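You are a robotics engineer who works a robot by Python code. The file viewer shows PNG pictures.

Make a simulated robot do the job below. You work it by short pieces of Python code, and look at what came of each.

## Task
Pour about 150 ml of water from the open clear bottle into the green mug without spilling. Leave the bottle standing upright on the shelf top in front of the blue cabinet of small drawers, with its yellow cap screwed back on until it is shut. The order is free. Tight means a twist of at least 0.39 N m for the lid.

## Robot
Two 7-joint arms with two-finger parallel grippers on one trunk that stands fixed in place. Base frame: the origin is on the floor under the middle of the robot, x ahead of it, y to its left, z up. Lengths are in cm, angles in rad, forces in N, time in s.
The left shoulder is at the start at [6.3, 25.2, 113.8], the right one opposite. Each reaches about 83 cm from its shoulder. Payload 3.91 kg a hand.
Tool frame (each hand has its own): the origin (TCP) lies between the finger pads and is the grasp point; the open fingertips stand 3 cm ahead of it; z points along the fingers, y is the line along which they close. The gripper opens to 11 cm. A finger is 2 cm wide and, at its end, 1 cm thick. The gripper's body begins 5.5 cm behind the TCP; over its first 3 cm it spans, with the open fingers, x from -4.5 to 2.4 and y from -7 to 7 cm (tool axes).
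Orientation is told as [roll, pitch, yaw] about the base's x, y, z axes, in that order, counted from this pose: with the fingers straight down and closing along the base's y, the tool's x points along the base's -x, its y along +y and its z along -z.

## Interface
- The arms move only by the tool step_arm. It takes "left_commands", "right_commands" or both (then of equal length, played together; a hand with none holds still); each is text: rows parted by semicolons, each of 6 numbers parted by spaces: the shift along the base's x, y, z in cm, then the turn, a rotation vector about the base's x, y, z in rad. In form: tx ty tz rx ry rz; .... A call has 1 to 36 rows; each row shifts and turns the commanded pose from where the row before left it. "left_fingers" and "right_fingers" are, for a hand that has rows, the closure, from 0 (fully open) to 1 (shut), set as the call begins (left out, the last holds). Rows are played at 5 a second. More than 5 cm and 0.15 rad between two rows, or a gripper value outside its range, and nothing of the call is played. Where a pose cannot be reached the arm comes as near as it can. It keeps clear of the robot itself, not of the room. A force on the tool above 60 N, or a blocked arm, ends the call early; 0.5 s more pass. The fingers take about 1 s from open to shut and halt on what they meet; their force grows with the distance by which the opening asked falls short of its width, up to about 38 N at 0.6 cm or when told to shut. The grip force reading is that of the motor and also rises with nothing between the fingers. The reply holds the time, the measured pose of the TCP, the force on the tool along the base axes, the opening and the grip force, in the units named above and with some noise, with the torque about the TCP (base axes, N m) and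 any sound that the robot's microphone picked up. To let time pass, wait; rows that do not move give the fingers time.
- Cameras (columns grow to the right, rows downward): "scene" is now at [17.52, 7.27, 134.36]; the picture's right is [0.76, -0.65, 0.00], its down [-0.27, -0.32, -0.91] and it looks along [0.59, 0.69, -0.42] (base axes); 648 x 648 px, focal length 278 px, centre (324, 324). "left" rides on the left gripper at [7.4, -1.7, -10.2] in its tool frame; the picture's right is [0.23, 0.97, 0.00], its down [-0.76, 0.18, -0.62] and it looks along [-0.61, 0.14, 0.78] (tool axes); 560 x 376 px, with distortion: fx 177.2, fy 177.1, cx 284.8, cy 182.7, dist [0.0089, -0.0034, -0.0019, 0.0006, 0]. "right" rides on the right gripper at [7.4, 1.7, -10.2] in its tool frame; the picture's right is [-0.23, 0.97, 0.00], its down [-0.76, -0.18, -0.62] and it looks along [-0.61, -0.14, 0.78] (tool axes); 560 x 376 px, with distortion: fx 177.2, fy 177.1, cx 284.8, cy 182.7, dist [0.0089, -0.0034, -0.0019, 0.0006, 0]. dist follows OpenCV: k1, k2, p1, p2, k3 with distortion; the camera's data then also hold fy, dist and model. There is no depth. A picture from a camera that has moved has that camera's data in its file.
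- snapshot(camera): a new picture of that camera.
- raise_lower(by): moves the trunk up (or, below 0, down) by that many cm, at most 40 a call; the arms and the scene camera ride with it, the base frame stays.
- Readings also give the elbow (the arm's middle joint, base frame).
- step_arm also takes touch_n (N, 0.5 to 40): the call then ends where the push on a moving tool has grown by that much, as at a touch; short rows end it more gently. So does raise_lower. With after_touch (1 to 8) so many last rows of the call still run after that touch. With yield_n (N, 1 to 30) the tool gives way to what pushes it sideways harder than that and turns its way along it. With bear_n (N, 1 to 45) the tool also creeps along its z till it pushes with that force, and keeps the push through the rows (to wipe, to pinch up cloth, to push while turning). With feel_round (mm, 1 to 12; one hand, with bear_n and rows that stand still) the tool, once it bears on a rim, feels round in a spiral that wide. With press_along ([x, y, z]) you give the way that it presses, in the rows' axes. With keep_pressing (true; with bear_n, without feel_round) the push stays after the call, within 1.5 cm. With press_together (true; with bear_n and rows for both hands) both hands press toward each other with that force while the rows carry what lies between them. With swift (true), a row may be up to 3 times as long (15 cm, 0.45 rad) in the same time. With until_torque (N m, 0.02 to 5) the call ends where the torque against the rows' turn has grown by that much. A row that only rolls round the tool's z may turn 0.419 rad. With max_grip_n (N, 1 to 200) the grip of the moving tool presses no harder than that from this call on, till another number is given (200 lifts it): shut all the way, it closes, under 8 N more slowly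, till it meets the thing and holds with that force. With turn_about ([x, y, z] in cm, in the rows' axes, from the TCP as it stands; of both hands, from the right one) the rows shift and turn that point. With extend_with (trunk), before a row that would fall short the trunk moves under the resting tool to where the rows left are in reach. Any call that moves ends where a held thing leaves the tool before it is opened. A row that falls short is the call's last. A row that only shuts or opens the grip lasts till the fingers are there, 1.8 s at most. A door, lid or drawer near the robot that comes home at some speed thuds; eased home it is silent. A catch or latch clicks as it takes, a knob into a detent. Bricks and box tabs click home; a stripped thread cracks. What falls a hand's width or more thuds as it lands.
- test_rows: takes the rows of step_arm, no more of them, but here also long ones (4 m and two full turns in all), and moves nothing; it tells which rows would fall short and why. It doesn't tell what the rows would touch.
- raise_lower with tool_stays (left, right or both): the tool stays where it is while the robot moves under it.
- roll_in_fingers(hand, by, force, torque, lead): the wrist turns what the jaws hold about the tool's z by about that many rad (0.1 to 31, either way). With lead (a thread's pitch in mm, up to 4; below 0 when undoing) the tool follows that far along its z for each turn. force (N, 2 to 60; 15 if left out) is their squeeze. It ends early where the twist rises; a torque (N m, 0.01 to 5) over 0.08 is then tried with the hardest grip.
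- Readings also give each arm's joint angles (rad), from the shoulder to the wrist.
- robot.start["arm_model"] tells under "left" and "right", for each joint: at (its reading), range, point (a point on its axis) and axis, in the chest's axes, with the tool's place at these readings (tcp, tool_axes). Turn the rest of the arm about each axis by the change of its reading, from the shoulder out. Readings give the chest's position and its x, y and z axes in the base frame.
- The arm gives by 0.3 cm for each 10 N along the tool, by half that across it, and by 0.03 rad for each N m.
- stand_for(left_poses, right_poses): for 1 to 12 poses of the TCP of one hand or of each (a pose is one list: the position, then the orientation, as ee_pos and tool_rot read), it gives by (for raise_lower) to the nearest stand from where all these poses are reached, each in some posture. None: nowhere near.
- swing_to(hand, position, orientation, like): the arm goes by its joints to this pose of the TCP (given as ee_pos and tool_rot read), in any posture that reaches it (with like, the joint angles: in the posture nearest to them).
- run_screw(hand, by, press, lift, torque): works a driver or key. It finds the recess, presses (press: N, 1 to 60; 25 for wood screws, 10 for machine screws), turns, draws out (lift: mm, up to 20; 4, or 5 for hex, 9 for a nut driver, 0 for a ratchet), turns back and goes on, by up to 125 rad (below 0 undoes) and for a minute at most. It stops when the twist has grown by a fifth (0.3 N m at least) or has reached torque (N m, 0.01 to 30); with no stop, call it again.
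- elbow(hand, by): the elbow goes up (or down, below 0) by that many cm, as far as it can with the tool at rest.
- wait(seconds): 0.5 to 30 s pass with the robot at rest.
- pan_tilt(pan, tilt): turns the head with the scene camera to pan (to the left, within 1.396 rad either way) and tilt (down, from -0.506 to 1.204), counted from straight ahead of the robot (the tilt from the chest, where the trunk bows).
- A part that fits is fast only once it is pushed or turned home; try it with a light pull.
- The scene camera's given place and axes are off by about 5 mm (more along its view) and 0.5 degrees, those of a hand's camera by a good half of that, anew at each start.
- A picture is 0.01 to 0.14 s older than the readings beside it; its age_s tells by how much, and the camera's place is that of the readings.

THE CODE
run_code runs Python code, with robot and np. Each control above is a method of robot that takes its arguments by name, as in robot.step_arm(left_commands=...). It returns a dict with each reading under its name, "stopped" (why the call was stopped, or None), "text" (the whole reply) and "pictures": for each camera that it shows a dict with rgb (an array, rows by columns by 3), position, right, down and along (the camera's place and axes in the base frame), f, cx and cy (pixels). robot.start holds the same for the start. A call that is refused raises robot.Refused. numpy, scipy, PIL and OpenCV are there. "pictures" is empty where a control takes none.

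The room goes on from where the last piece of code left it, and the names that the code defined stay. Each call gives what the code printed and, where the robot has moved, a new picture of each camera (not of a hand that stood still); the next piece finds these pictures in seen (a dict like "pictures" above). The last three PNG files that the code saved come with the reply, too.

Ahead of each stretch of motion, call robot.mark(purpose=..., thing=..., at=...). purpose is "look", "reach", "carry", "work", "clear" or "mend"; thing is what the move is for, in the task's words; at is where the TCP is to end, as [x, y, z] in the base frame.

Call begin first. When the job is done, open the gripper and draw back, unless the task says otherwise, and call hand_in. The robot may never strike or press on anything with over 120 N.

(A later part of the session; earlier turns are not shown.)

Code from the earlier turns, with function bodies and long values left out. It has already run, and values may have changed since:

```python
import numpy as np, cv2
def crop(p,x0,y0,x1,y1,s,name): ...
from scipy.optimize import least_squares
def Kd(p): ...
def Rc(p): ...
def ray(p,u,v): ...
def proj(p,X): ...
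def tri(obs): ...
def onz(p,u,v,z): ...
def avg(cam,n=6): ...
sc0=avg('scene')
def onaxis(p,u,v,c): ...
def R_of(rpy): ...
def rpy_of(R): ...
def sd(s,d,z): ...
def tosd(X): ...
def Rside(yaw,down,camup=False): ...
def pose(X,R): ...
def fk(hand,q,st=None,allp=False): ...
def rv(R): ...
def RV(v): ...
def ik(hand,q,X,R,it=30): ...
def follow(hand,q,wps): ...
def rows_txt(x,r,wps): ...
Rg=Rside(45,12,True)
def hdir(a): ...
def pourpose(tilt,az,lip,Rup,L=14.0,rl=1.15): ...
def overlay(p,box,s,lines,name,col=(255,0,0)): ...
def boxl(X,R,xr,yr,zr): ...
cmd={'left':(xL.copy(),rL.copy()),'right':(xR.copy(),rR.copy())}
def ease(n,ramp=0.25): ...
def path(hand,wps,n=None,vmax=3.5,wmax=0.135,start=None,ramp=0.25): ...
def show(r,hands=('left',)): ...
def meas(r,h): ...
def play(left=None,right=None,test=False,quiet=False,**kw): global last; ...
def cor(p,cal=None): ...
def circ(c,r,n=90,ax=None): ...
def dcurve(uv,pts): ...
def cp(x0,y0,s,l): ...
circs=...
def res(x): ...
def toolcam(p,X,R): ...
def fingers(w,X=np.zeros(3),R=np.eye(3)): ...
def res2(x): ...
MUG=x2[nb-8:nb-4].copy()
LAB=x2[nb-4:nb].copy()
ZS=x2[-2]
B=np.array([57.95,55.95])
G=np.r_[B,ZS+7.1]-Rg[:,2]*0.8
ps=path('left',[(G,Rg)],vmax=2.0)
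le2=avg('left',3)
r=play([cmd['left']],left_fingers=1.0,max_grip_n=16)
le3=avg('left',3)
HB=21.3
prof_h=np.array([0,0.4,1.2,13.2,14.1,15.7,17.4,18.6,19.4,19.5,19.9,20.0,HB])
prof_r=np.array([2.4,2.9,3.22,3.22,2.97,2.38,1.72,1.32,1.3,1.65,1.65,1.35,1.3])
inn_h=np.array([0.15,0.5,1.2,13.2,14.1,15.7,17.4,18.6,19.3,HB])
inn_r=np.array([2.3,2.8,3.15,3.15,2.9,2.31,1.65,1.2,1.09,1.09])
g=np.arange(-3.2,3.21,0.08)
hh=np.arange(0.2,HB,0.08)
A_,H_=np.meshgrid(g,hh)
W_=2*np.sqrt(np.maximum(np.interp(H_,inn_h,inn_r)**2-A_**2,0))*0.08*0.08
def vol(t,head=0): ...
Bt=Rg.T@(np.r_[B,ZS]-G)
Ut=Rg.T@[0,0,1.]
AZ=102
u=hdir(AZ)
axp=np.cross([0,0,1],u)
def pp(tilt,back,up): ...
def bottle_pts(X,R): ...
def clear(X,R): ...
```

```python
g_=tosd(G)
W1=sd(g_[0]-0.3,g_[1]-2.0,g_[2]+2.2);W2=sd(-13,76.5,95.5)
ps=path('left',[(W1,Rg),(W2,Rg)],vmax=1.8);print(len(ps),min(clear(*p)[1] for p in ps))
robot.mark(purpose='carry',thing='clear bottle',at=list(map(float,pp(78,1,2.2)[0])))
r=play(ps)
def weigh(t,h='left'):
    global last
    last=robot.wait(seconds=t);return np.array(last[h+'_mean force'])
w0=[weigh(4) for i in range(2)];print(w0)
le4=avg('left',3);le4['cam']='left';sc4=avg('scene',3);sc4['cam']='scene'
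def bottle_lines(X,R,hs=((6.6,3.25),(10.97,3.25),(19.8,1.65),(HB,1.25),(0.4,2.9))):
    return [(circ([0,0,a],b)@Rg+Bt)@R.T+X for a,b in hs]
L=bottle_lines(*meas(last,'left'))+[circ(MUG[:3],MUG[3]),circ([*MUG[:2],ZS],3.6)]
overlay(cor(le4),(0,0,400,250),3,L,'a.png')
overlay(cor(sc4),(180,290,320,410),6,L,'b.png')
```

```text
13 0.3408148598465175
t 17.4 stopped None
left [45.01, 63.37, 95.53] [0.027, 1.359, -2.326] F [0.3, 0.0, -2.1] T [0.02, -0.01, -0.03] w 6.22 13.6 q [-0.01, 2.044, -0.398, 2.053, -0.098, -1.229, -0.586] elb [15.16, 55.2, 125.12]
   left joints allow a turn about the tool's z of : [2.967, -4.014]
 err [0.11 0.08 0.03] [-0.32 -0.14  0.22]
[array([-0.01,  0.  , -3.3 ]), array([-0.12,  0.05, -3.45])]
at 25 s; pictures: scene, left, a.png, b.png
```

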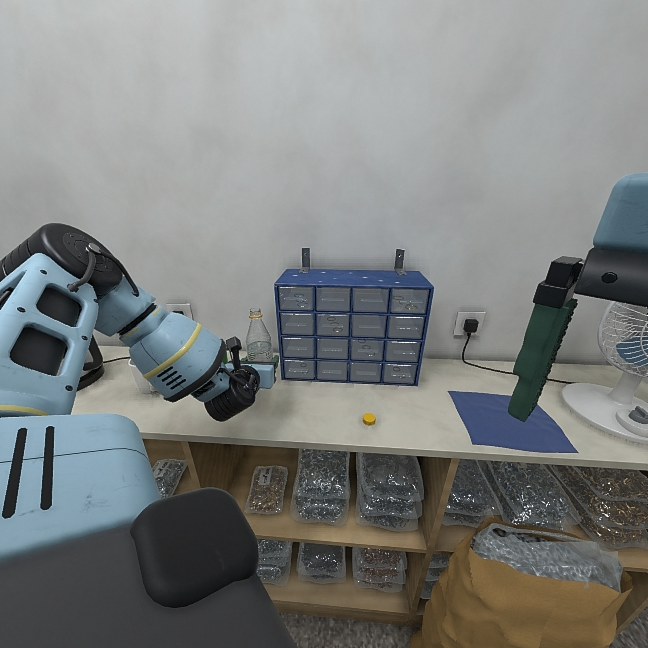

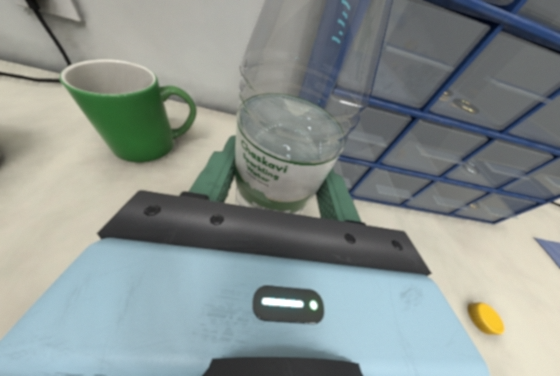

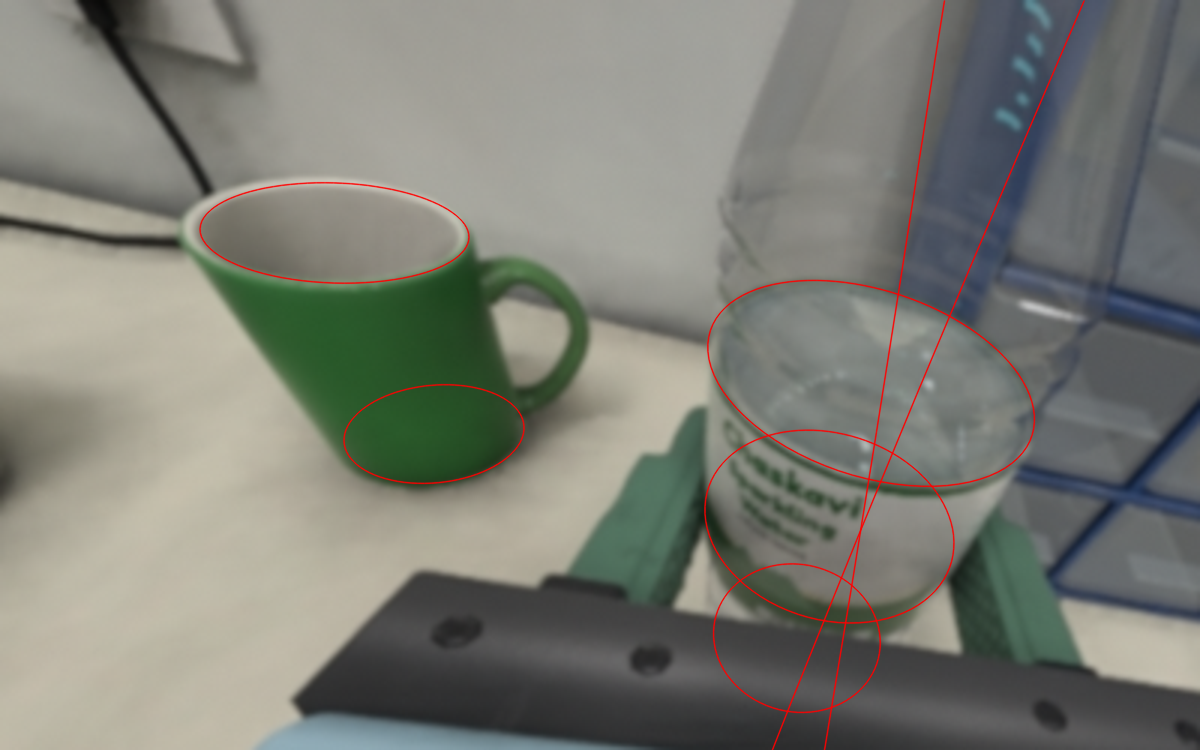

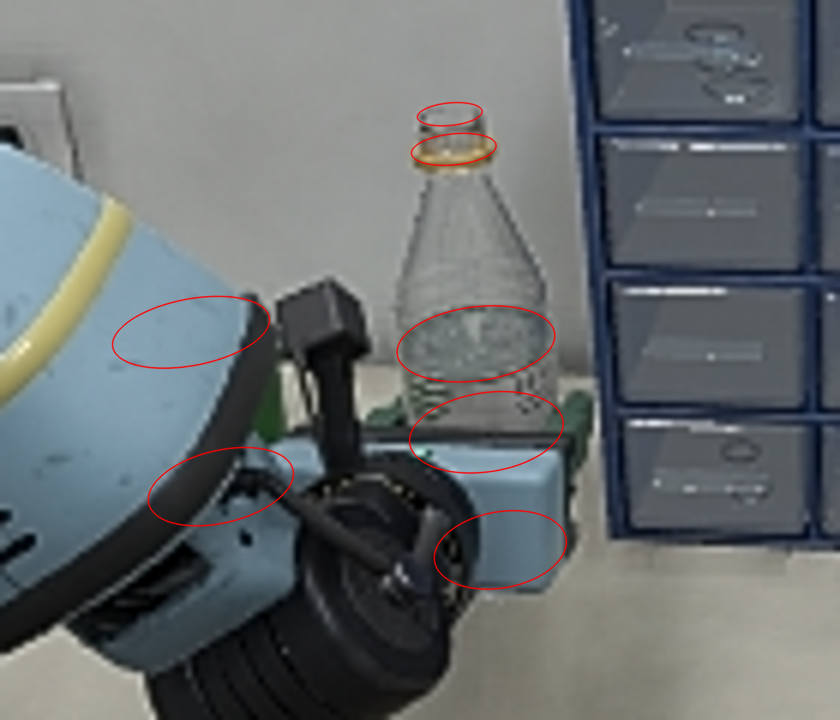

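```python
rim4=cp(0,0,3,[(188,228),(215,199),(270,184),(340,182),(420,197),(468,235),(440,268),(380,284),(300,285),(225,265)])
def f(c):
    o=list(dcurve(proj(cor(le4),circ(c[:3],c[3])),rim4)/0.5)
    for p,pts in circs['mug']: o+=list(dcurve(proj(cor(p),circ(c[:3],c[3])),pts))
    return o
so=least_squares(f,MUG);print(so.x,np.std(so.fun));MUG=so.x
def pp(tilt,back,up,yaw=20):
    Ru=Rside(yaw,12,True);T=RV(axp*np.radians(tilt))
    lip=np.r_[MUG[:2],MUG[2]+up]-u*back
    return lip-T@(Ru@Bt+np.array([0,0,HB])+u*1.2),T@Ru
for t,b,up in [(50,3,9.5),(66,1.3,4.6),(74,1.1,2.7),(80,1,1.9),(86,1,1.6),(90,1,1.6)]:
    X,R=pp(t,b,up);print(t,tosd(X),clear(X,R),'wrist',tosd(X-19*R[:,2]))
X,R=pp(82,1,1.8)
overlay(cor(sc0),(150,290,320,420),5,bottle_lines(X,R)+boxl(X,R,(-2.4,2.4),(-6,6),(-5.5,-10))+boxl(X,R,(-4,4),(-4,4),(-15,-23))+boxl(X,R,(6,9),(-3.5,0),(-9.5,-12.5)),'a.png')
w=[pp(50,3,9.5),pp(66,1.3,4.6),pp(74,1.1,2.7)]
ps=path('left',w,vmax=1.8,wmax=0.085);print(len(ps),np.min([clear(*p) for p in ps],0))
print(play(ps+[pp(90,1,1.6)],test=True))
follow('left',last['left_joint angles'],[('p',*a) for a in w+[pp(90,1,1.6)]])
```

```text
[40.02 84.24 93.14  3.8 ] 0.6580137046604915
50 [-19.45  79.27  94.62] [4.81 4.12 4.08 4.86] wrist [-30.61  64.58  99.14]
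66 [-19.4   79.23  93.23] [2.26 3.89 2.57 4.77] wrist [-31.56  65.19  97.2 ]
74 [-19.15  79.07  93.23] [1.31 4.56 2.71 4.76] wrist [-31.76  65.32  96.81]
80 [-19.07  79.02  93.89] [0.95 5.76 3.56 4.76] wrist [-31.97  65.46  97.13]
86 [-19.03  79.    95.07] [1.02 7.52 4.99 4.76] wrist [-32.21  65.61  97.92]
90 [-19.08  79.03  96.05] [1.25 8.92 5.99 4.76] wrist [-32.41  65.74  98.64]
21 [1.31 3.77 2.57 3.31]
every row is in reach
p [ 0.7   1.9  -1.16  1.65 -1.51 -0.66  1.13] 0.0 elbow [  5.63  57.57 121.95]
p [ 0.69  1.85 -1.16  1.58 -1.64 -0.73  1.49] 0.0 elbow [  6.14  57.95 120.27]
p [ 0.68  1.84 -1.16  1.56 -1.67 -0.77  1.66] 0.0 elbow [  6.26  58.02 119.93]
p [ 0.68  1.88 -1.15  1.56 -1.72 -0.83  2.  ] 0.0 elbow [  6.03  57.75 121.22]
at 25 s; pictures: scene, a.png
```

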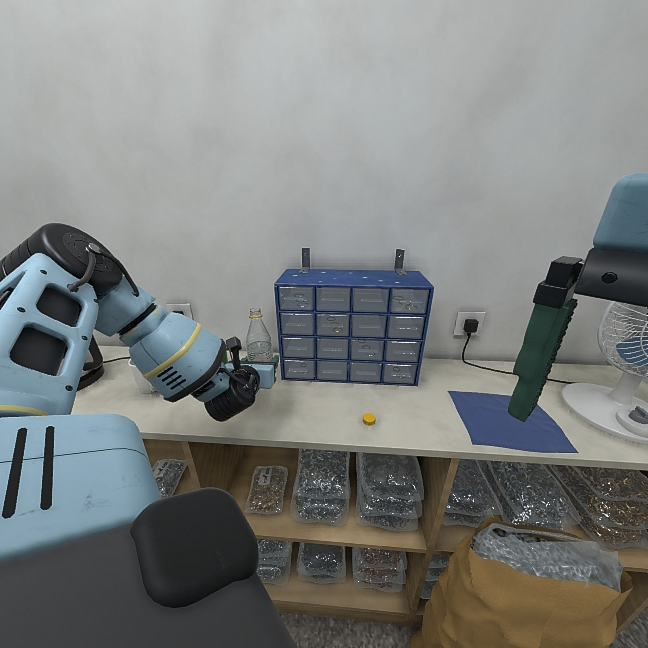

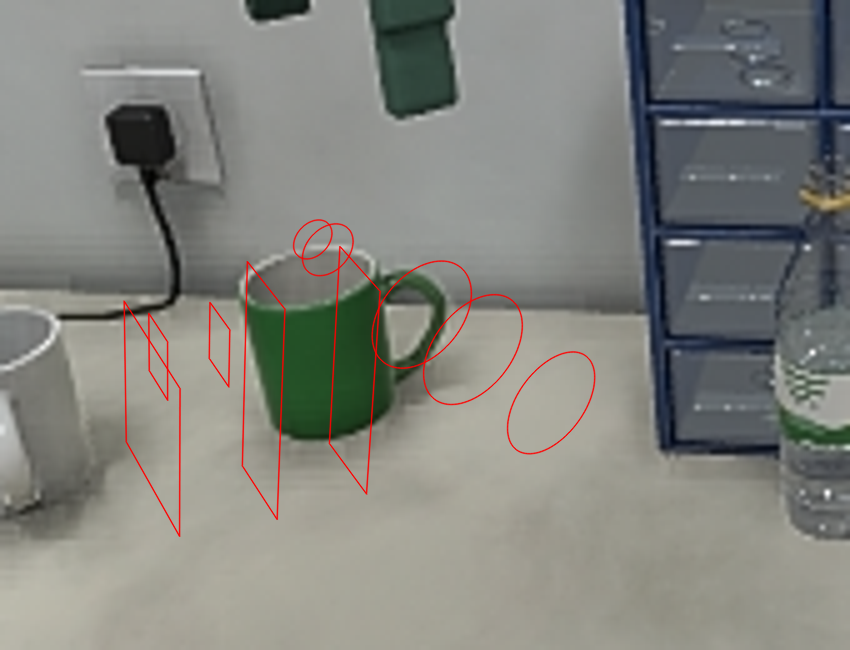

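```python
ps=path('left',w,vmax=1.8,wmax=0.075,ramp=0.3)
robot.mark(purpose='work',thing='pour water from the clear bottle into the green mug',at=list(map(float,pp(88,1,1.6)[0])))
r=play(ps)
w1=[weigh(4) for i in range(2)];print(w1)
def snap(cam,n=3):
    p=avg(cam,n);p['cam']=cam;return cor(p)
s5=snap('scene')
L=bottle_lines(*meas(last,'left'))+[circ(MUG[:3],MUG[3])]
overlay(s5,(170,300,290,400),8,L,'a.png');crop(s5,170,300,290,400,8,'b.png')
```

```text
t 30.7 stopped None
left [42.41, 69.46, 93.18] [1.37, 0.241, -1.579] F [0.5, 0.2, -3.8] T [0.0, 0.01, 0.0] w 6.22 14.2 q [0.574, 1.848, -1.091, 1.559, -1.641, -0.789, 1.656] elb [7.11, 57.93, 120.61]
   left joints allow a turn about the tool's z of : [4.538, -1.222]
 err [ 0.04  0.01 -0.05] [-0.18  0.31 -0.14]
[array([ 0.13, -0.05, -3.42]), array([-0.05, -0.04, -3.41])]
at 39 s; pictures: scene, left, a.png, b.png
```

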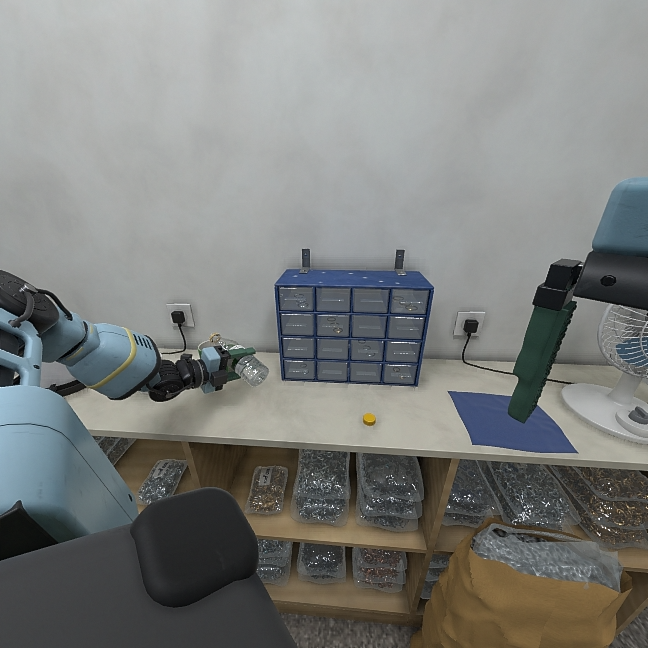

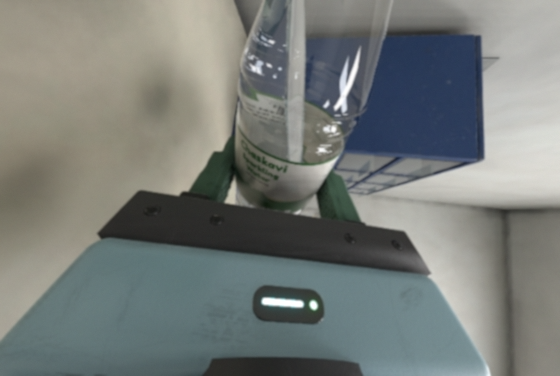

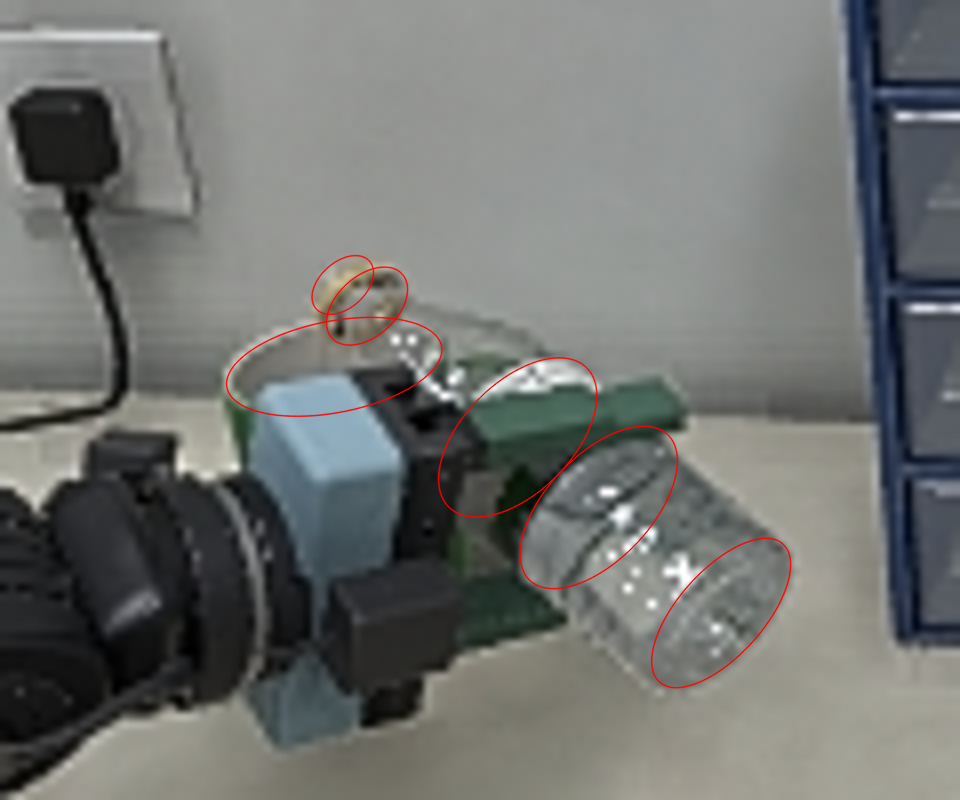

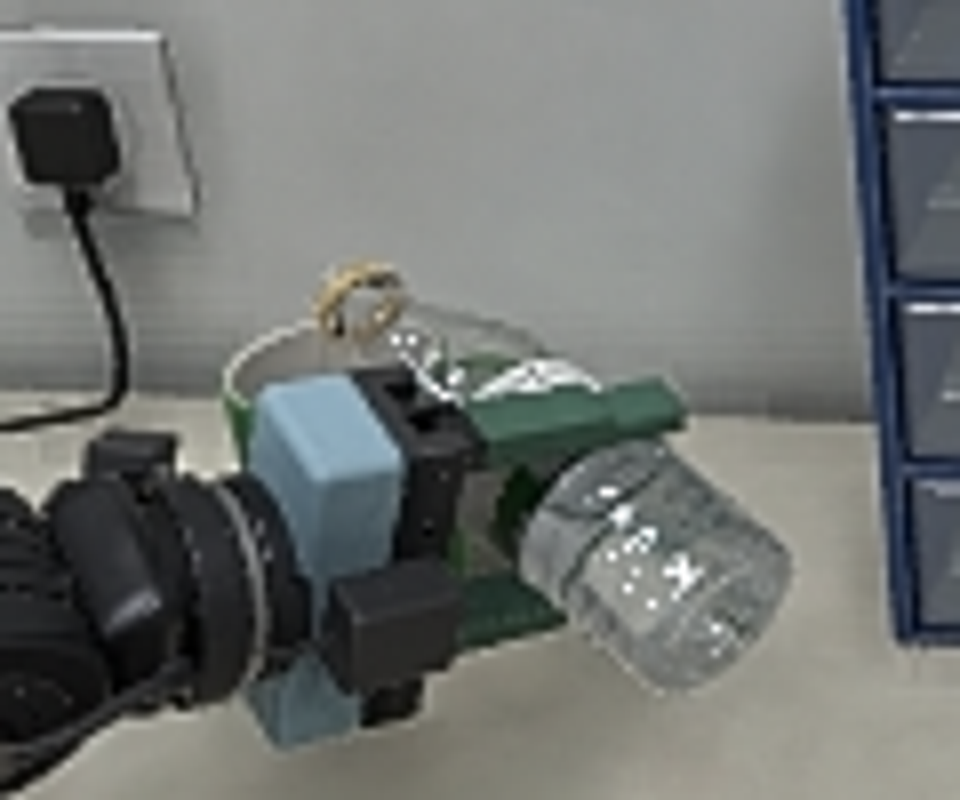

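```python
from scipy.interpolate import RegularGridInterpolator
Tg=np.arange(60,97.1,1.0);hg=np.arange(-0.2,2.61,0.1);Vg=np.arange(40,420,4.)
zz=np.linspace(0,2.18,110);wz=2*np.sqrt(np.maximum(1.09**2-(zz-1.09)**2,0))
Qh=np.array([0.62*np.trapezoid(wz*np.sqrt(2*981*np.maximum(h-zz,0)),zz) if hasattr(np,'trapezoid') else 0.62*np.trapz(wz*np.sqrt(2*981*np.maximum(h-zz,0)),zz) for h in hg])
Qt=np.array([np.interp(Vg,[vol(t,h) for h in hg],Qh) for t in Tg])
from scipy.ndimage import map_coordinates
def Qf(t,V): return map_coordinates(Qt,[t-60,(V-40)/4],order=1,mode='nearest')
rng=np.random.default_rng(0);N=1500
PF=dict(d=rng.normal(0,1.3,N),k=np.exp(rng.normal(0,0.55,N)),V=np.full(N,320.),lw=np.zeros(N),t=last['time'])
W0=3.40;hist=[(last['time'],74.)];log=[]
def adv(t1,avg_from=None):
    ht=np.array(hist);acc=[];n=max(1,int(np.ceil((t1-PF['t'])/0.1)));dt=(t1-PF['t'])/n
    for i in range(n):
        PF['t']+=dt;PF['V']=PF['V']-PF['k']*Qf(np.interp(PF['t'],ht[:,0],ht[:,1])+PF['d'],PF['V'])*dt
        if avg_from is not None and PF['t']>=avg_from: acc.append(PF['V'])
    return np.mean(acc,0) if acc else PF['V']
def est(tilt):
    w=np.exp(PF['lw']-PF['lw'].max());w/=w.sum();p=320-PF['V'];m=w@p
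    return m,np.sqrt(w@(p-m)**2),w@(PF['k']*Qf(tilt+PF['d'],PF['V'])),w@PF['d'],w@PF['k']
def ppt(t): return pp(t,np.interp(t,[50,66,74],[3,1.3,1.1]),np.interp(t,[50,66,74,80,86],[9.5,4.6,2.7,1.9,1.6]))
def tilt_rows(ts):
    r=play([ppt(t) for t in ts],quiet=True)
    t0=max(hist[-1][0]+0.01,r['time']-0.2*len(ts)-0.15);hist.append((t0,hist[-1][1]))
    hist.extend((t0+0.2*(i+1),t) for i,t in enumerate(ts))
    V=adv(r['time']);PF['lw']-=0.5*((-r['left_contact_force'][2]-(W0-(320-V)*0.00981))/0.5)**2
    log.append((r['time'],ts[-1],r['left_contact_force'][2],*est(ts[-1])));return r
def hold(T,tilt):
    F=weigh(T);V=adv(last['time'],last['time']-T)
    PF['lw']-=0.5*((-F[2]-(W0-(320-V)*0.00981))/(0.42/np.sqrt(10*T)))**2
    log.append((last['time'],tilt,F[2],*est(tilt)))
tilt=87.
r=tilt_rows([74.6,75.7,77,78.2,79.3,80.3,81.2,82,82.7,83.4,84,84.6,85.1,85.6,86,86.4,86.7,87])
if not r['stopped']:
  for i in range(30):
    m,s,q,_,_=est(tilt)
    if m+q*0.9>=150: break
    hold(0.8,tilt)
    m,s,q,_,_=est(tilt)
    if m+q*0.9>=150: break
    if (150-m)>3.5*q and q<12 and tilt<92 and m<143:
        dt_=float(np.clip((150-m)/50,0.4,1.2));r=tilt_rows(list(tilt+dt_*np.array([.25,.5,.75,1])));tilt+=dt_
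        if r['stopped']: break
r=tilt_rows(list(tilt+(74-tilt)*np.array([.1,.28,.5,.72,.9,1])))
for l in log: print(np.array(l))
show(r)
w2=[weigh(4) for i in range(3)];print(w2,'poured',(W0+np.mean(w2,0)[2])/0.00981)
s6=snap('scene');crop(s6,170,300,290,400,8,'b.png')
```

```text
[43.   87.   -2.4  39.65 21.19 22.72  0.43  1.32]
[44.   87.   -3.03 45.79 13.85 13.29  0.07  1.1 ]
[45.1  87.   -2.91 55.77 11.13  9.28 -0.01  1.08]
[46.4  88.2  -2.4  72.37 11.96 13.52  0.06  1.1 ]
[47.5  88.2  -2.56 87.13  9.58  9.57  0.12  1.13]
[ 49.    89.4   -2.8  101.98   9.8   13.12   0.05   1.12]
[ 50.    89.4   -2.23 116.22   8.19   9.62   0.16   1.14]
[ 51.3   90.08  -2.5  128.44   8.34  10.55   0.11   1.15]
[ 52.4   90.08  -2.06 138.78   7.17   7.51   0.12   1.16]
[ 53.4   90.08  -1.97 145.85   6.44   5.7    0.14   1.15]
[ 55.3   74.    -2.6  147.93   6.48   0.     0.06   1.18]
t 55.3 stopped None
left [42.51, 69.37, 93.07] [1.369, 0.244, -1.577] F [0.3, 0.3, -2.6] T [0.03, 0.0, 0.02] w 6.2 14.3 q [0.565, 1.845, -1.086, 1.557, -1.637, -0.791, 1.648] elb [6.93, 58.34, 120.65]
   left joints allow a turn about the tool's z of : [4.538, -1.222]
[array([-0.02, -0.11, -1.85]), array([ 0.06, -0.11, -1.8 ]), array([ 0.02, -0.14, -1.86])] poured 159.36119605844374
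at 67 s; pictures: scene, b.png
```

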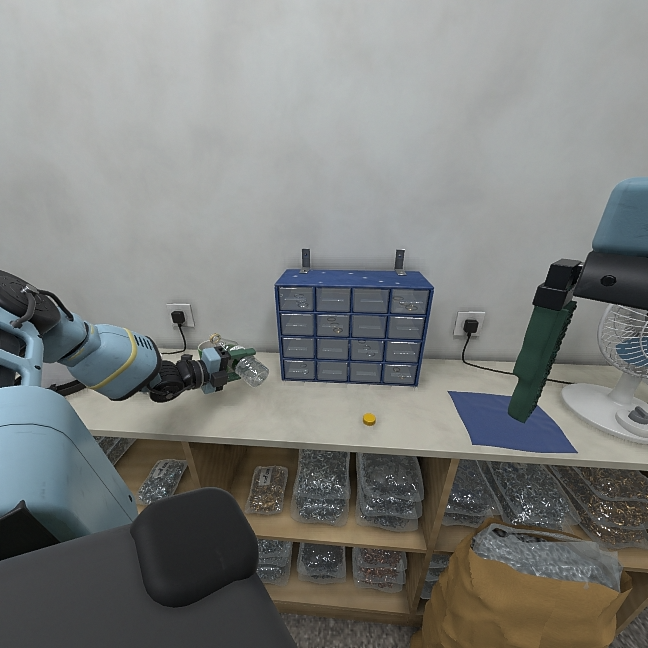

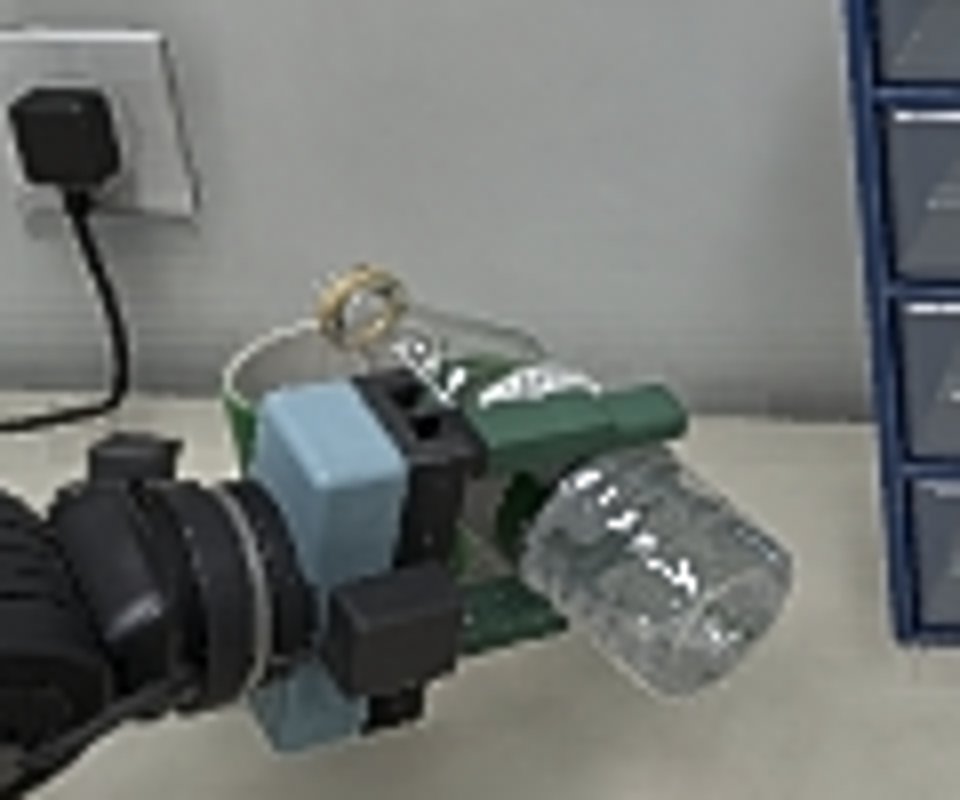

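```python
def Rdown(yaw): return R_of([0,0,np.radians(yaw)])
def left_for(base,R): return np.array(base)-R@Bt,R
HBASE=np.array([49,15,87.]);YL,YR=-52,98
Hl=left_for(HBASE,Rside(YL,12,True))
Rr=Rside(YR,0,True);Gr=HBASE+[0,0,11.8]-Rr[:,2]*0.8
wl=[pp(66,1.3,4.6),pp(50,3.5,9.8),(sd(-11,73,97),Rside(20,12,True)),(np.array([50,36,96.]),Rside(-15,12,True)),Hl]
psl=path('left',wl,vmax=3.6,wmax=0.12,ramp=0.18);print(len(psl),np.min([clear(*p) for p in psl],0))
psr=path('right',[(Gr-Rr[:,2]*12,Rr)]);print(len(psr))
psr=[cmd['right']]*(len(psl)-len(psr))+psr
print(play(psl,psr,test=True))
back=(Hl[0]-Hl[1][:,2]*9,Hl[1])
for ycap in [130,90,45,170]:
    L=wl+[Hl,back,(np.array([57,36,101.]),Rdown(ycap)),(np.array([60.2,38.9,87.]),Rdown(ycap)),(np.array([56,30,114.]),Rdown(ycap)),(HBASE+[0,0,23],Rdown(ycap)),(sd(2.5,77.5,107),Rdown(45))]
    Rr_=[cmd['right']]*4+[(Gr-Rr[:,2]*12,Rr)]+[(Gr,Rr)]*(len(L)-5)
    print(ycap,play(L,Rr_,test=True))
    if ycap==130: follow('left',last['left_joint angles'],[('p',*a) for a in L])
```

```text
28 [1.45 3.19 2.57 4.76]
19
every row is in reach
130 every row is in reach
p [ 0.57  1.86 -1.09  1.58 -1.6  -0.77  1.49] 0.0 elbow [  7.01  57.83 120.86]
p [ 0.6   1.93 -1.09  1.67 -1.46 -0.7   1.11] 0.0 elbow [  6.52  57.3  122.96]
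p [ 0.42  2.03 -0.84  2.12 -0.66 -0.93 -0.47] 0.0 elbow [  8.95  56.06 126.26]
p [ 0.17  1.42 -0.11  2.25 -0.36 -0.44 -1.49] 0.0 elbow [  7.69  58.05 107.85]
p [ 1.28  1.16 -1.24  2.19  0.21 -0.13 -2.21] 0.0 elbow [ 18.73  54.52 103.53]
p [ 1.28  1.16 -1.24  2.19  0.21 -0.13 -2.21] 0.0 elbow [ 18.73  54.52 103.53]
p [ 0.78  1.44 -0.77  2.32  0.2   0.05 -2.18] 0.0 elbow [ 10.39  57.94 108.47]
p [ 1.83  0.84 -1.05  1.44 -1.77  1.91 -0.34] 0.0 elbow [ 30.38  48.19 110.23]
p [ 1.64  0.79 -1.12  1.21 -1.89  1.63 -0.52] 0.0 elbow [ 30.39  46.84 105.24]
p [ 2.23  0.72 -1.28  1.37 -1.5   2.01 -0.19] 0.001 elbow [ 32.54  45.09 119.8 ]
p [ 2.16  0.57 -1.28  1.72 -1.4   1.91  0.32] 0.0 elbow [ 35.63  40.7  118.36]
p [ 2.13  0.98 -1.3   1.03 -1.71  1.9  -2.32] 0.0 elbow [ 27.27  51.14 116.51]
90 every row is in reach
45 every row is in reach
170 every row is in reach
at 67 s; pictures: scene
```

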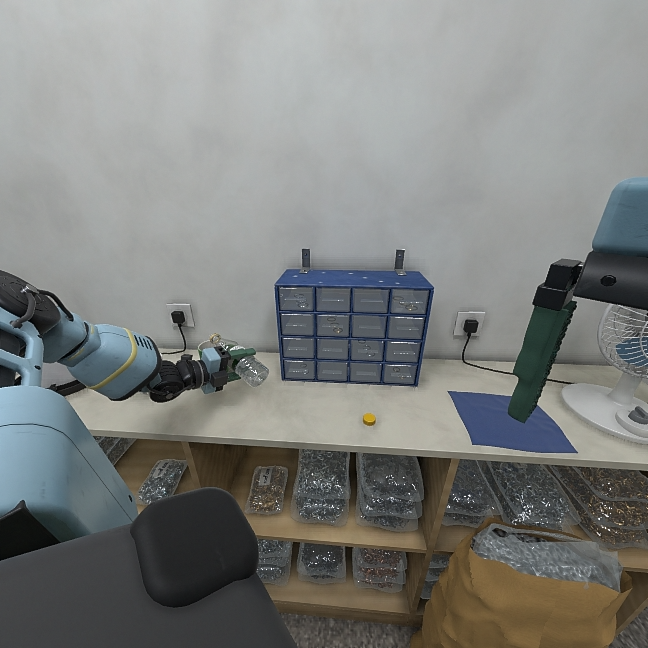

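```python
psl=path('left',wl,vmax=3.2,wmax=0.105,ramp=0.18)
psr=[cmd['right']]*(len(psl)-24)+path('right',[(Gr-Rr[:,2]*12,Rr)],n=24)
t=play(psl,psr,test=True);print(len(psl),t)
if 'every row' in t:
    robot.mark(purpose='carry',thing='clear bottle',at=list(map(float,Hl[0])))
    r=play(psl,psr,right_fingers=0.0)
    s7=snap('scene');r7=snap('right')
    L=bottle_lines(*meas(last,'left'))
    overlay(r7,(170,0,400,220),4,L[:2]+L[4:],'a.png')
    crop(s7,160,320,300,420,7,'b.png')
```

```text
32 every row is in reach
t 74.2 stopped None
left [48.42, 15.57, 94.15] [0.022, 1.361, 2.255] F [0.2, -0.4, -2.2] T [-0.01, 0.02, 0.01] w 6.2 14.3 q [-0.756, 2.208, 0.565, 2.185, -1.204, -0.572, -0.482] elb [26.86, 50.93, 118.56]
right [50.79, 2.21, 98.85] [0.273, 1.565, -1.159] F [-0.1, -0.4, 0.1] T [0.02, 0.0, -0.01] w 11.01 0.0 q [1.424, 0.501, -1.112, 1.543, -0.634, 0.827, -1.431] elb [32.18, -39.01, 97.71]
   left joints allow a turn about the tool's z of : [2.618, -3.84]
   right joints allow a turn about the tool's z of : [5.585, -1.92]
 err [-0.1  -0.05 -0.12] [-0.15  0.22 -0.03]
 err [ 0.01 -0.11  0.05] [-0.3  -0.13 -0.05]
at 74 s; pictures: scene, right, left, a.png, b.png
```

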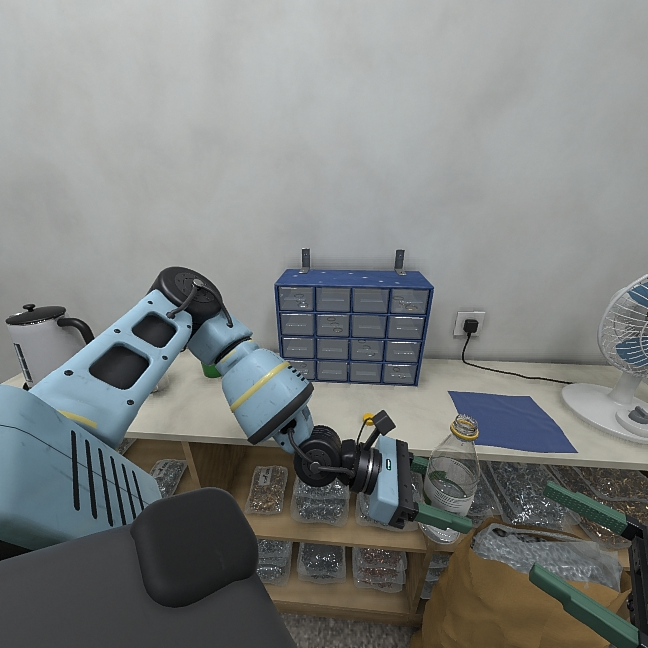

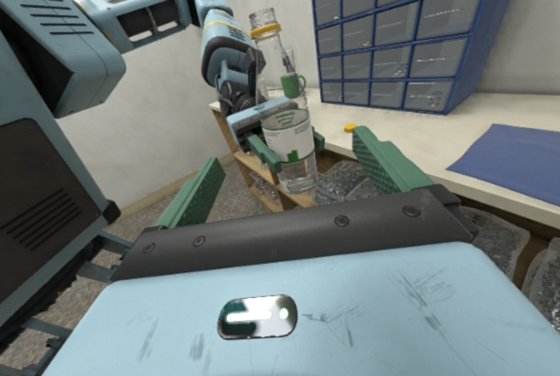

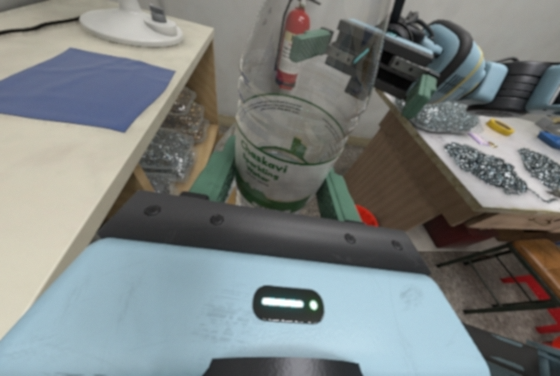

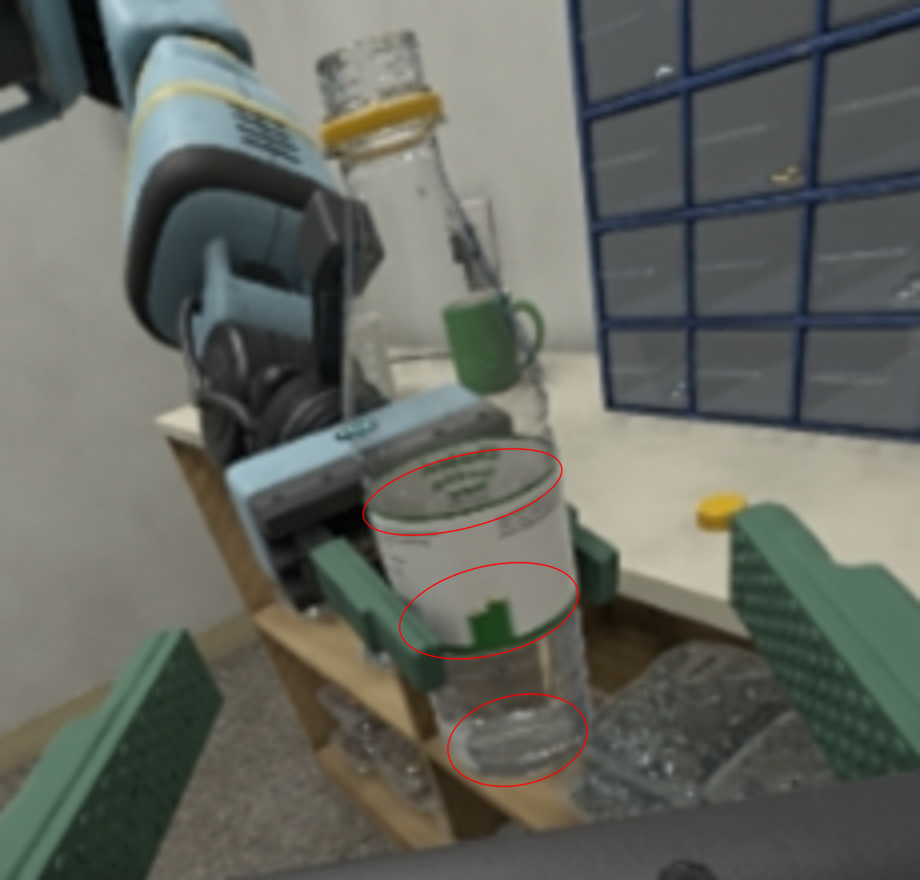

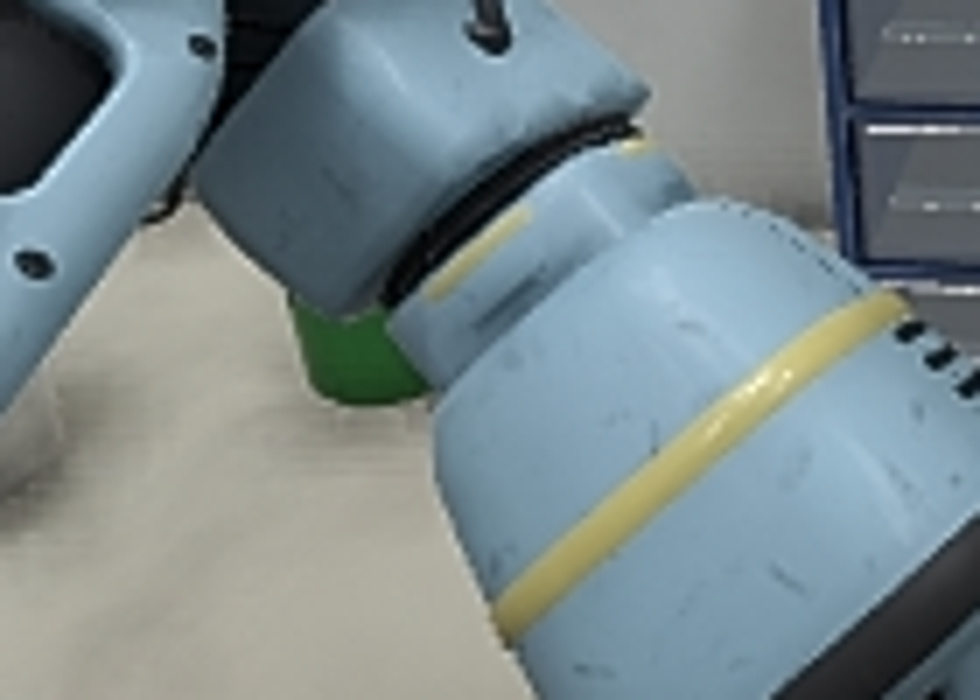

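```python
X,R=meas(last,'left');print('base',X+R@Bt,'axis',R@Ut)
L=bottle_lines(X,R,((10.97,3.25),(19.8,1.65),(HB,1.25)))
overlay(r7,(235,0,305,60),14,L,'a.png')
overlay(s7,(415,400,505,550),7,L,'b.png')
c=(X+R@(Bt+Ut*20))[:2]
for (a,b) in [(316,62),(414,32),(320,127),(323,147),(437,93),(442,112),(328,155),(444,122),(341,170),(437,140),(364,503),(555,455)]:
    print((a,b),onaxis(r7,170+a/4,b/4,c)-[(X+R@Bt)[2],0])
```

```text
base [48.87 14.93 86.88] axis [0. 0. 1.]
(316, 62) [21.37  1.1 ]
(414, 32) [21.35 -1.24]
(320, 127) [20.27  1.39]
(323, 147) [19.9   1.45]
(437, 93) [20.24 -1.51]
(442, 112) [19.88 -1.54]
(328, 155) [19.73  1.38]
(444, 122) [19.7  -1.55]
(341, 170) [19.39  1.17]
(437, 140) [19.41 -1.3 ]
(364, 503) [11.41  3.13]
(555, 455) [11.36 -3.08]
at 74 s; pictures: a.png, b.png
```

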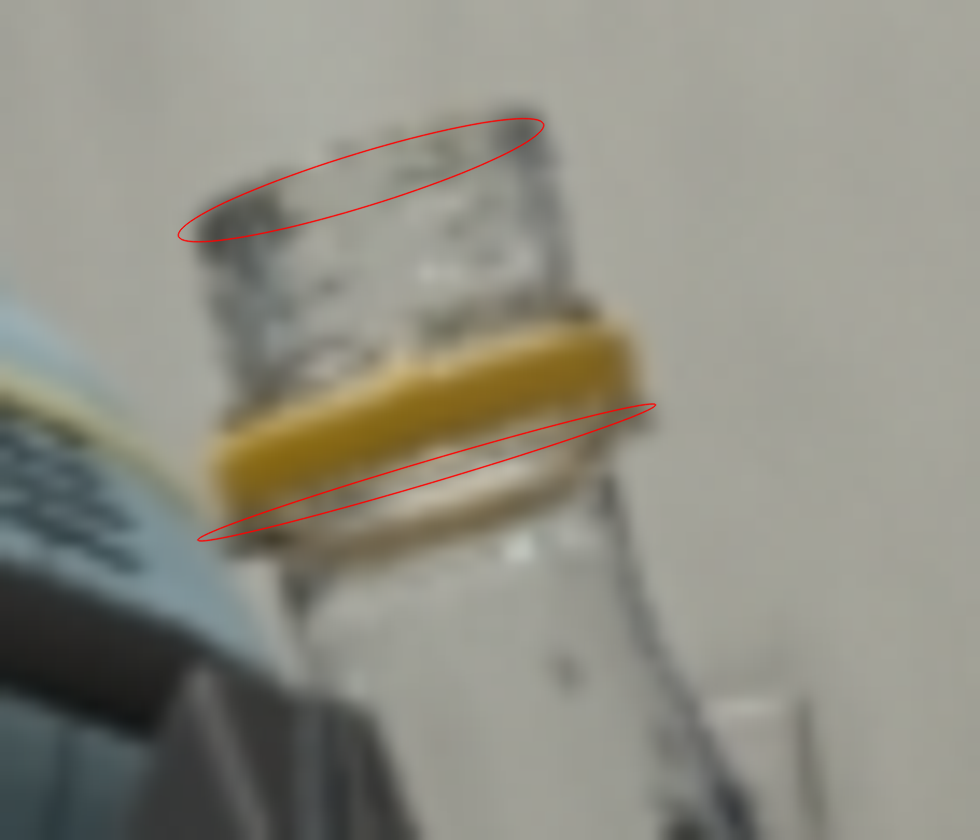

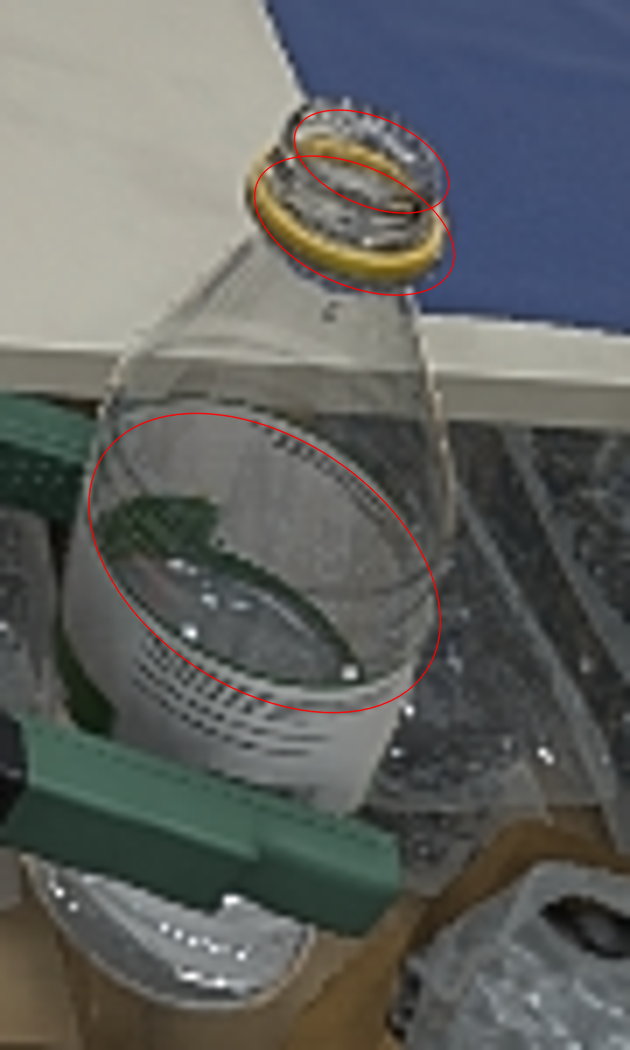

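```python
base=X+R@Bt;ax=R@Ut
Gr=base+ax*11.7+np.array([0.05,0.1,0])-Rr[:,2]*0.8
psr=path('right',[(Gr,Rr)],vmax=1.8)
t=play(None,psr,test=True);print(t)
if 'every row' in t:
    robot.mark(purpose='reach',thing='clear bottle',at=list(map(float,Gr)))
    r=play(None,psr,right_fingers=0.2);show(r)
```

```text
every row is in reach
t 76.5 stopped None
right [49.08, 14.07, 98.47] [0.276, 1.566, -1.154] F [-0.2, -0.5, -0.2] T [0.04, -0.03, 0.02] w 8.81 0.0 q [1.475, 0.243, -1.22, 1.44, -0.712, 0.651, -1.396] elb [34.77, -30.43, 97.14]
   right joints allow a turn about the tool's z of : [5.585, -1.745]
 err [ 0.   -0.2  -0.11] [-0.25 -0.11  0.07]
t 76.5 stopped None
left [48.43, 15.59, 94.15] [0.022, 1.361, 2.255] F [0.6, 0.3, -2.5] T [0.0, 0.02, -0.03] w 6.2 13.3 q [-0.757, 2.208, 0.565, 2.183, -1.204, -0.574, -0.48] elb [26.86, 50.93, 118.56]
   right joints allow a turn about the tool's z of : [5.585, -1.745]
at 76 s; pictures: scene, right
```

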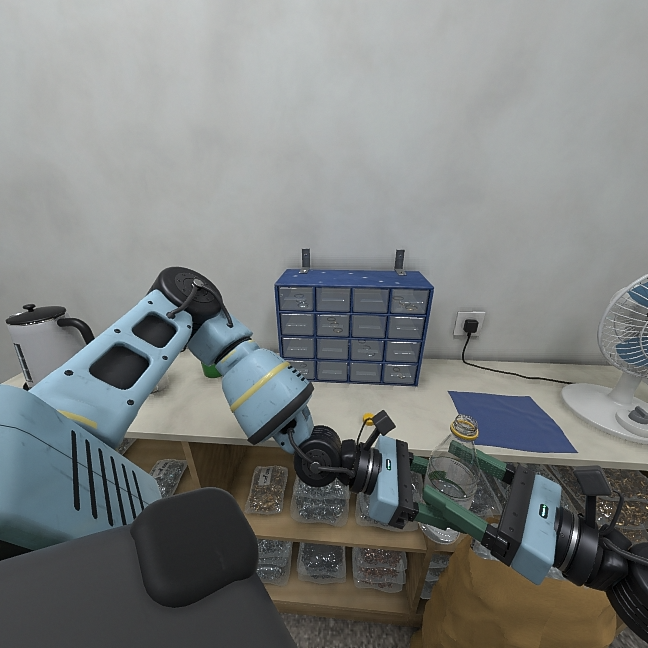

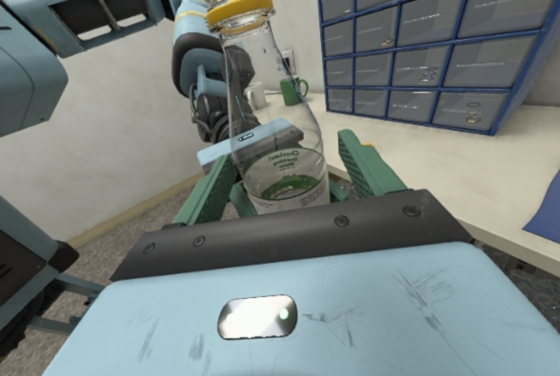

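```python
r8=snap('right')
r=play(None,[cmd['right']],right_fingers=1.0,max_grip_n=26);show(r)
r9=snap('right');s9=snap('scene')
crop(r9,170,0,400,220,4,'a.png')
```

```text
t 78.3 stopped None
right [49.08, 14.06, 98.49] [0.194, 1.564, -1.233] F [-0.7, 0.5, 0.2] T [-0.05, 0.0, -0.03] w 6.04 22.0 q [1.473, 0.243, -1.218, 1.44, -0.712, 0.651, -1.396] elb [34.77, -30.43, 97.14]
   left_mean force : [-0.11, 0.1, -2.12]
   right_mean force : [-0.08, -0.03, 0.62]
   right joints allow a turn about the tool's z of : [5.585, -1.745]
 err [ 0.   -0.21 -0.09] [-0.37 -0.13  0.24]
t 78.3 stopped None
left [48.46, 15.58, 94.16] [0.019, 1.357, 2.251] F [-0.5, -0.5, -3.2] T [0.03, 0.06, 0.05] w 6.08 14.7 q [-0.756, 2.21, 0.565, 2.183, -1.203, -0.572, -0.482] elb [27.01, 50.91, 118.78]
   left_mean force : [-0.11, 0.1, -2.12]
   right_mean force : [-0.08, -0.03, 0.62]
   right joints allow a turn about the tool's z of : [5.585, -1.745]
at 78 s; pictures: scene, right, a.png
```

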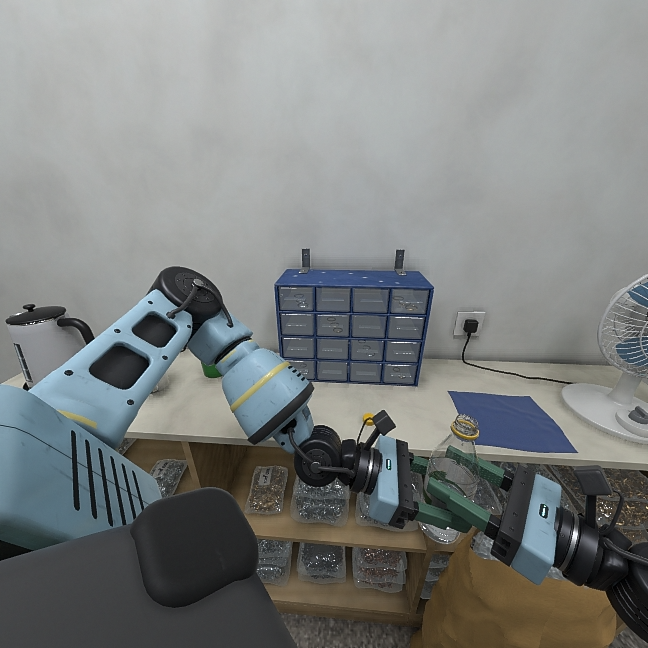

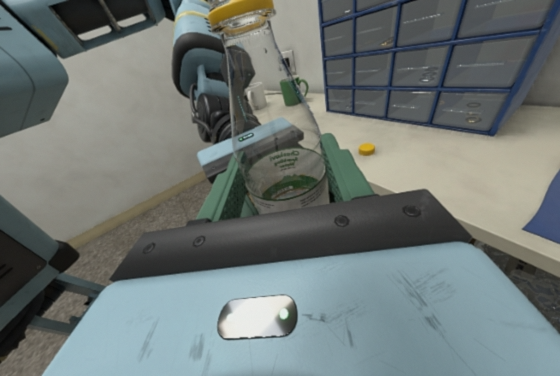

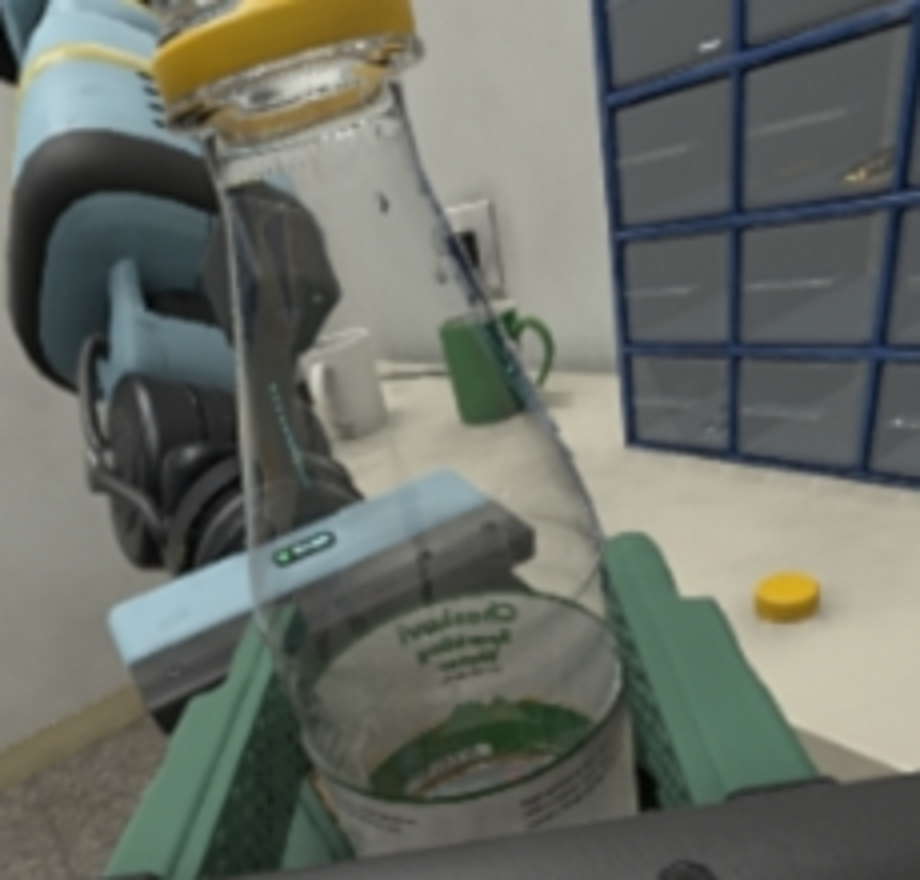

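```python
Xl,Rl=cmd['left']
YC=150
hover=(np.array([60.2,38.9,91.5]),Rdown(YC))
psl=path('left',[(Xl-hdir(YL)*9.5+[0,0,0.8],Rl),hover],vmax=2.8,wmax=0.125,ramp=0.2)
t=play(psl,test=True);print(len(psl),t)
if 'every row' in t:
    robot.mark(purpose='clear',thing='clear bottle',at=list(map(float,Xl-hdir(YL)*9.5)))
    r=play([cmd['left']],left_fingers=0.24);show(r,['right'])
    if r['left_grip_width']>7.8 and 5.7<r['right_grip_width']<6.4:
        robot.mark(purpose='reach',thing='yellow cap',at=[60.2,38.9,87.0])
        r=play(psl);show(r,['right'])
        l10=snap('left');r10=snap('right');s10=snap('scene')
        L=[circ([60.2,38.9,ZS+1.15],1.5),circ([60.2,38.9,ZS],1.5)]
        overlay(l10,(220,90,350,190),8,L,'a.png')
        overlay(r10,(320,90,420,170),10,L+fingers(r['left_grip_width'],*meas(r,'left')),'b.png')
```

```text
18 left hand would fall short: row 13, 14, 15, 16, 17, 18 (row 13: joint 2, 5 at its end (1 is at the shoulder); short by 1.5 cm and 0.087 rad; another posture of the arm reaches the last pose; with extend_with the robot looks for a place from which the rows are in reach)
at 78 s; pictures: scene
```

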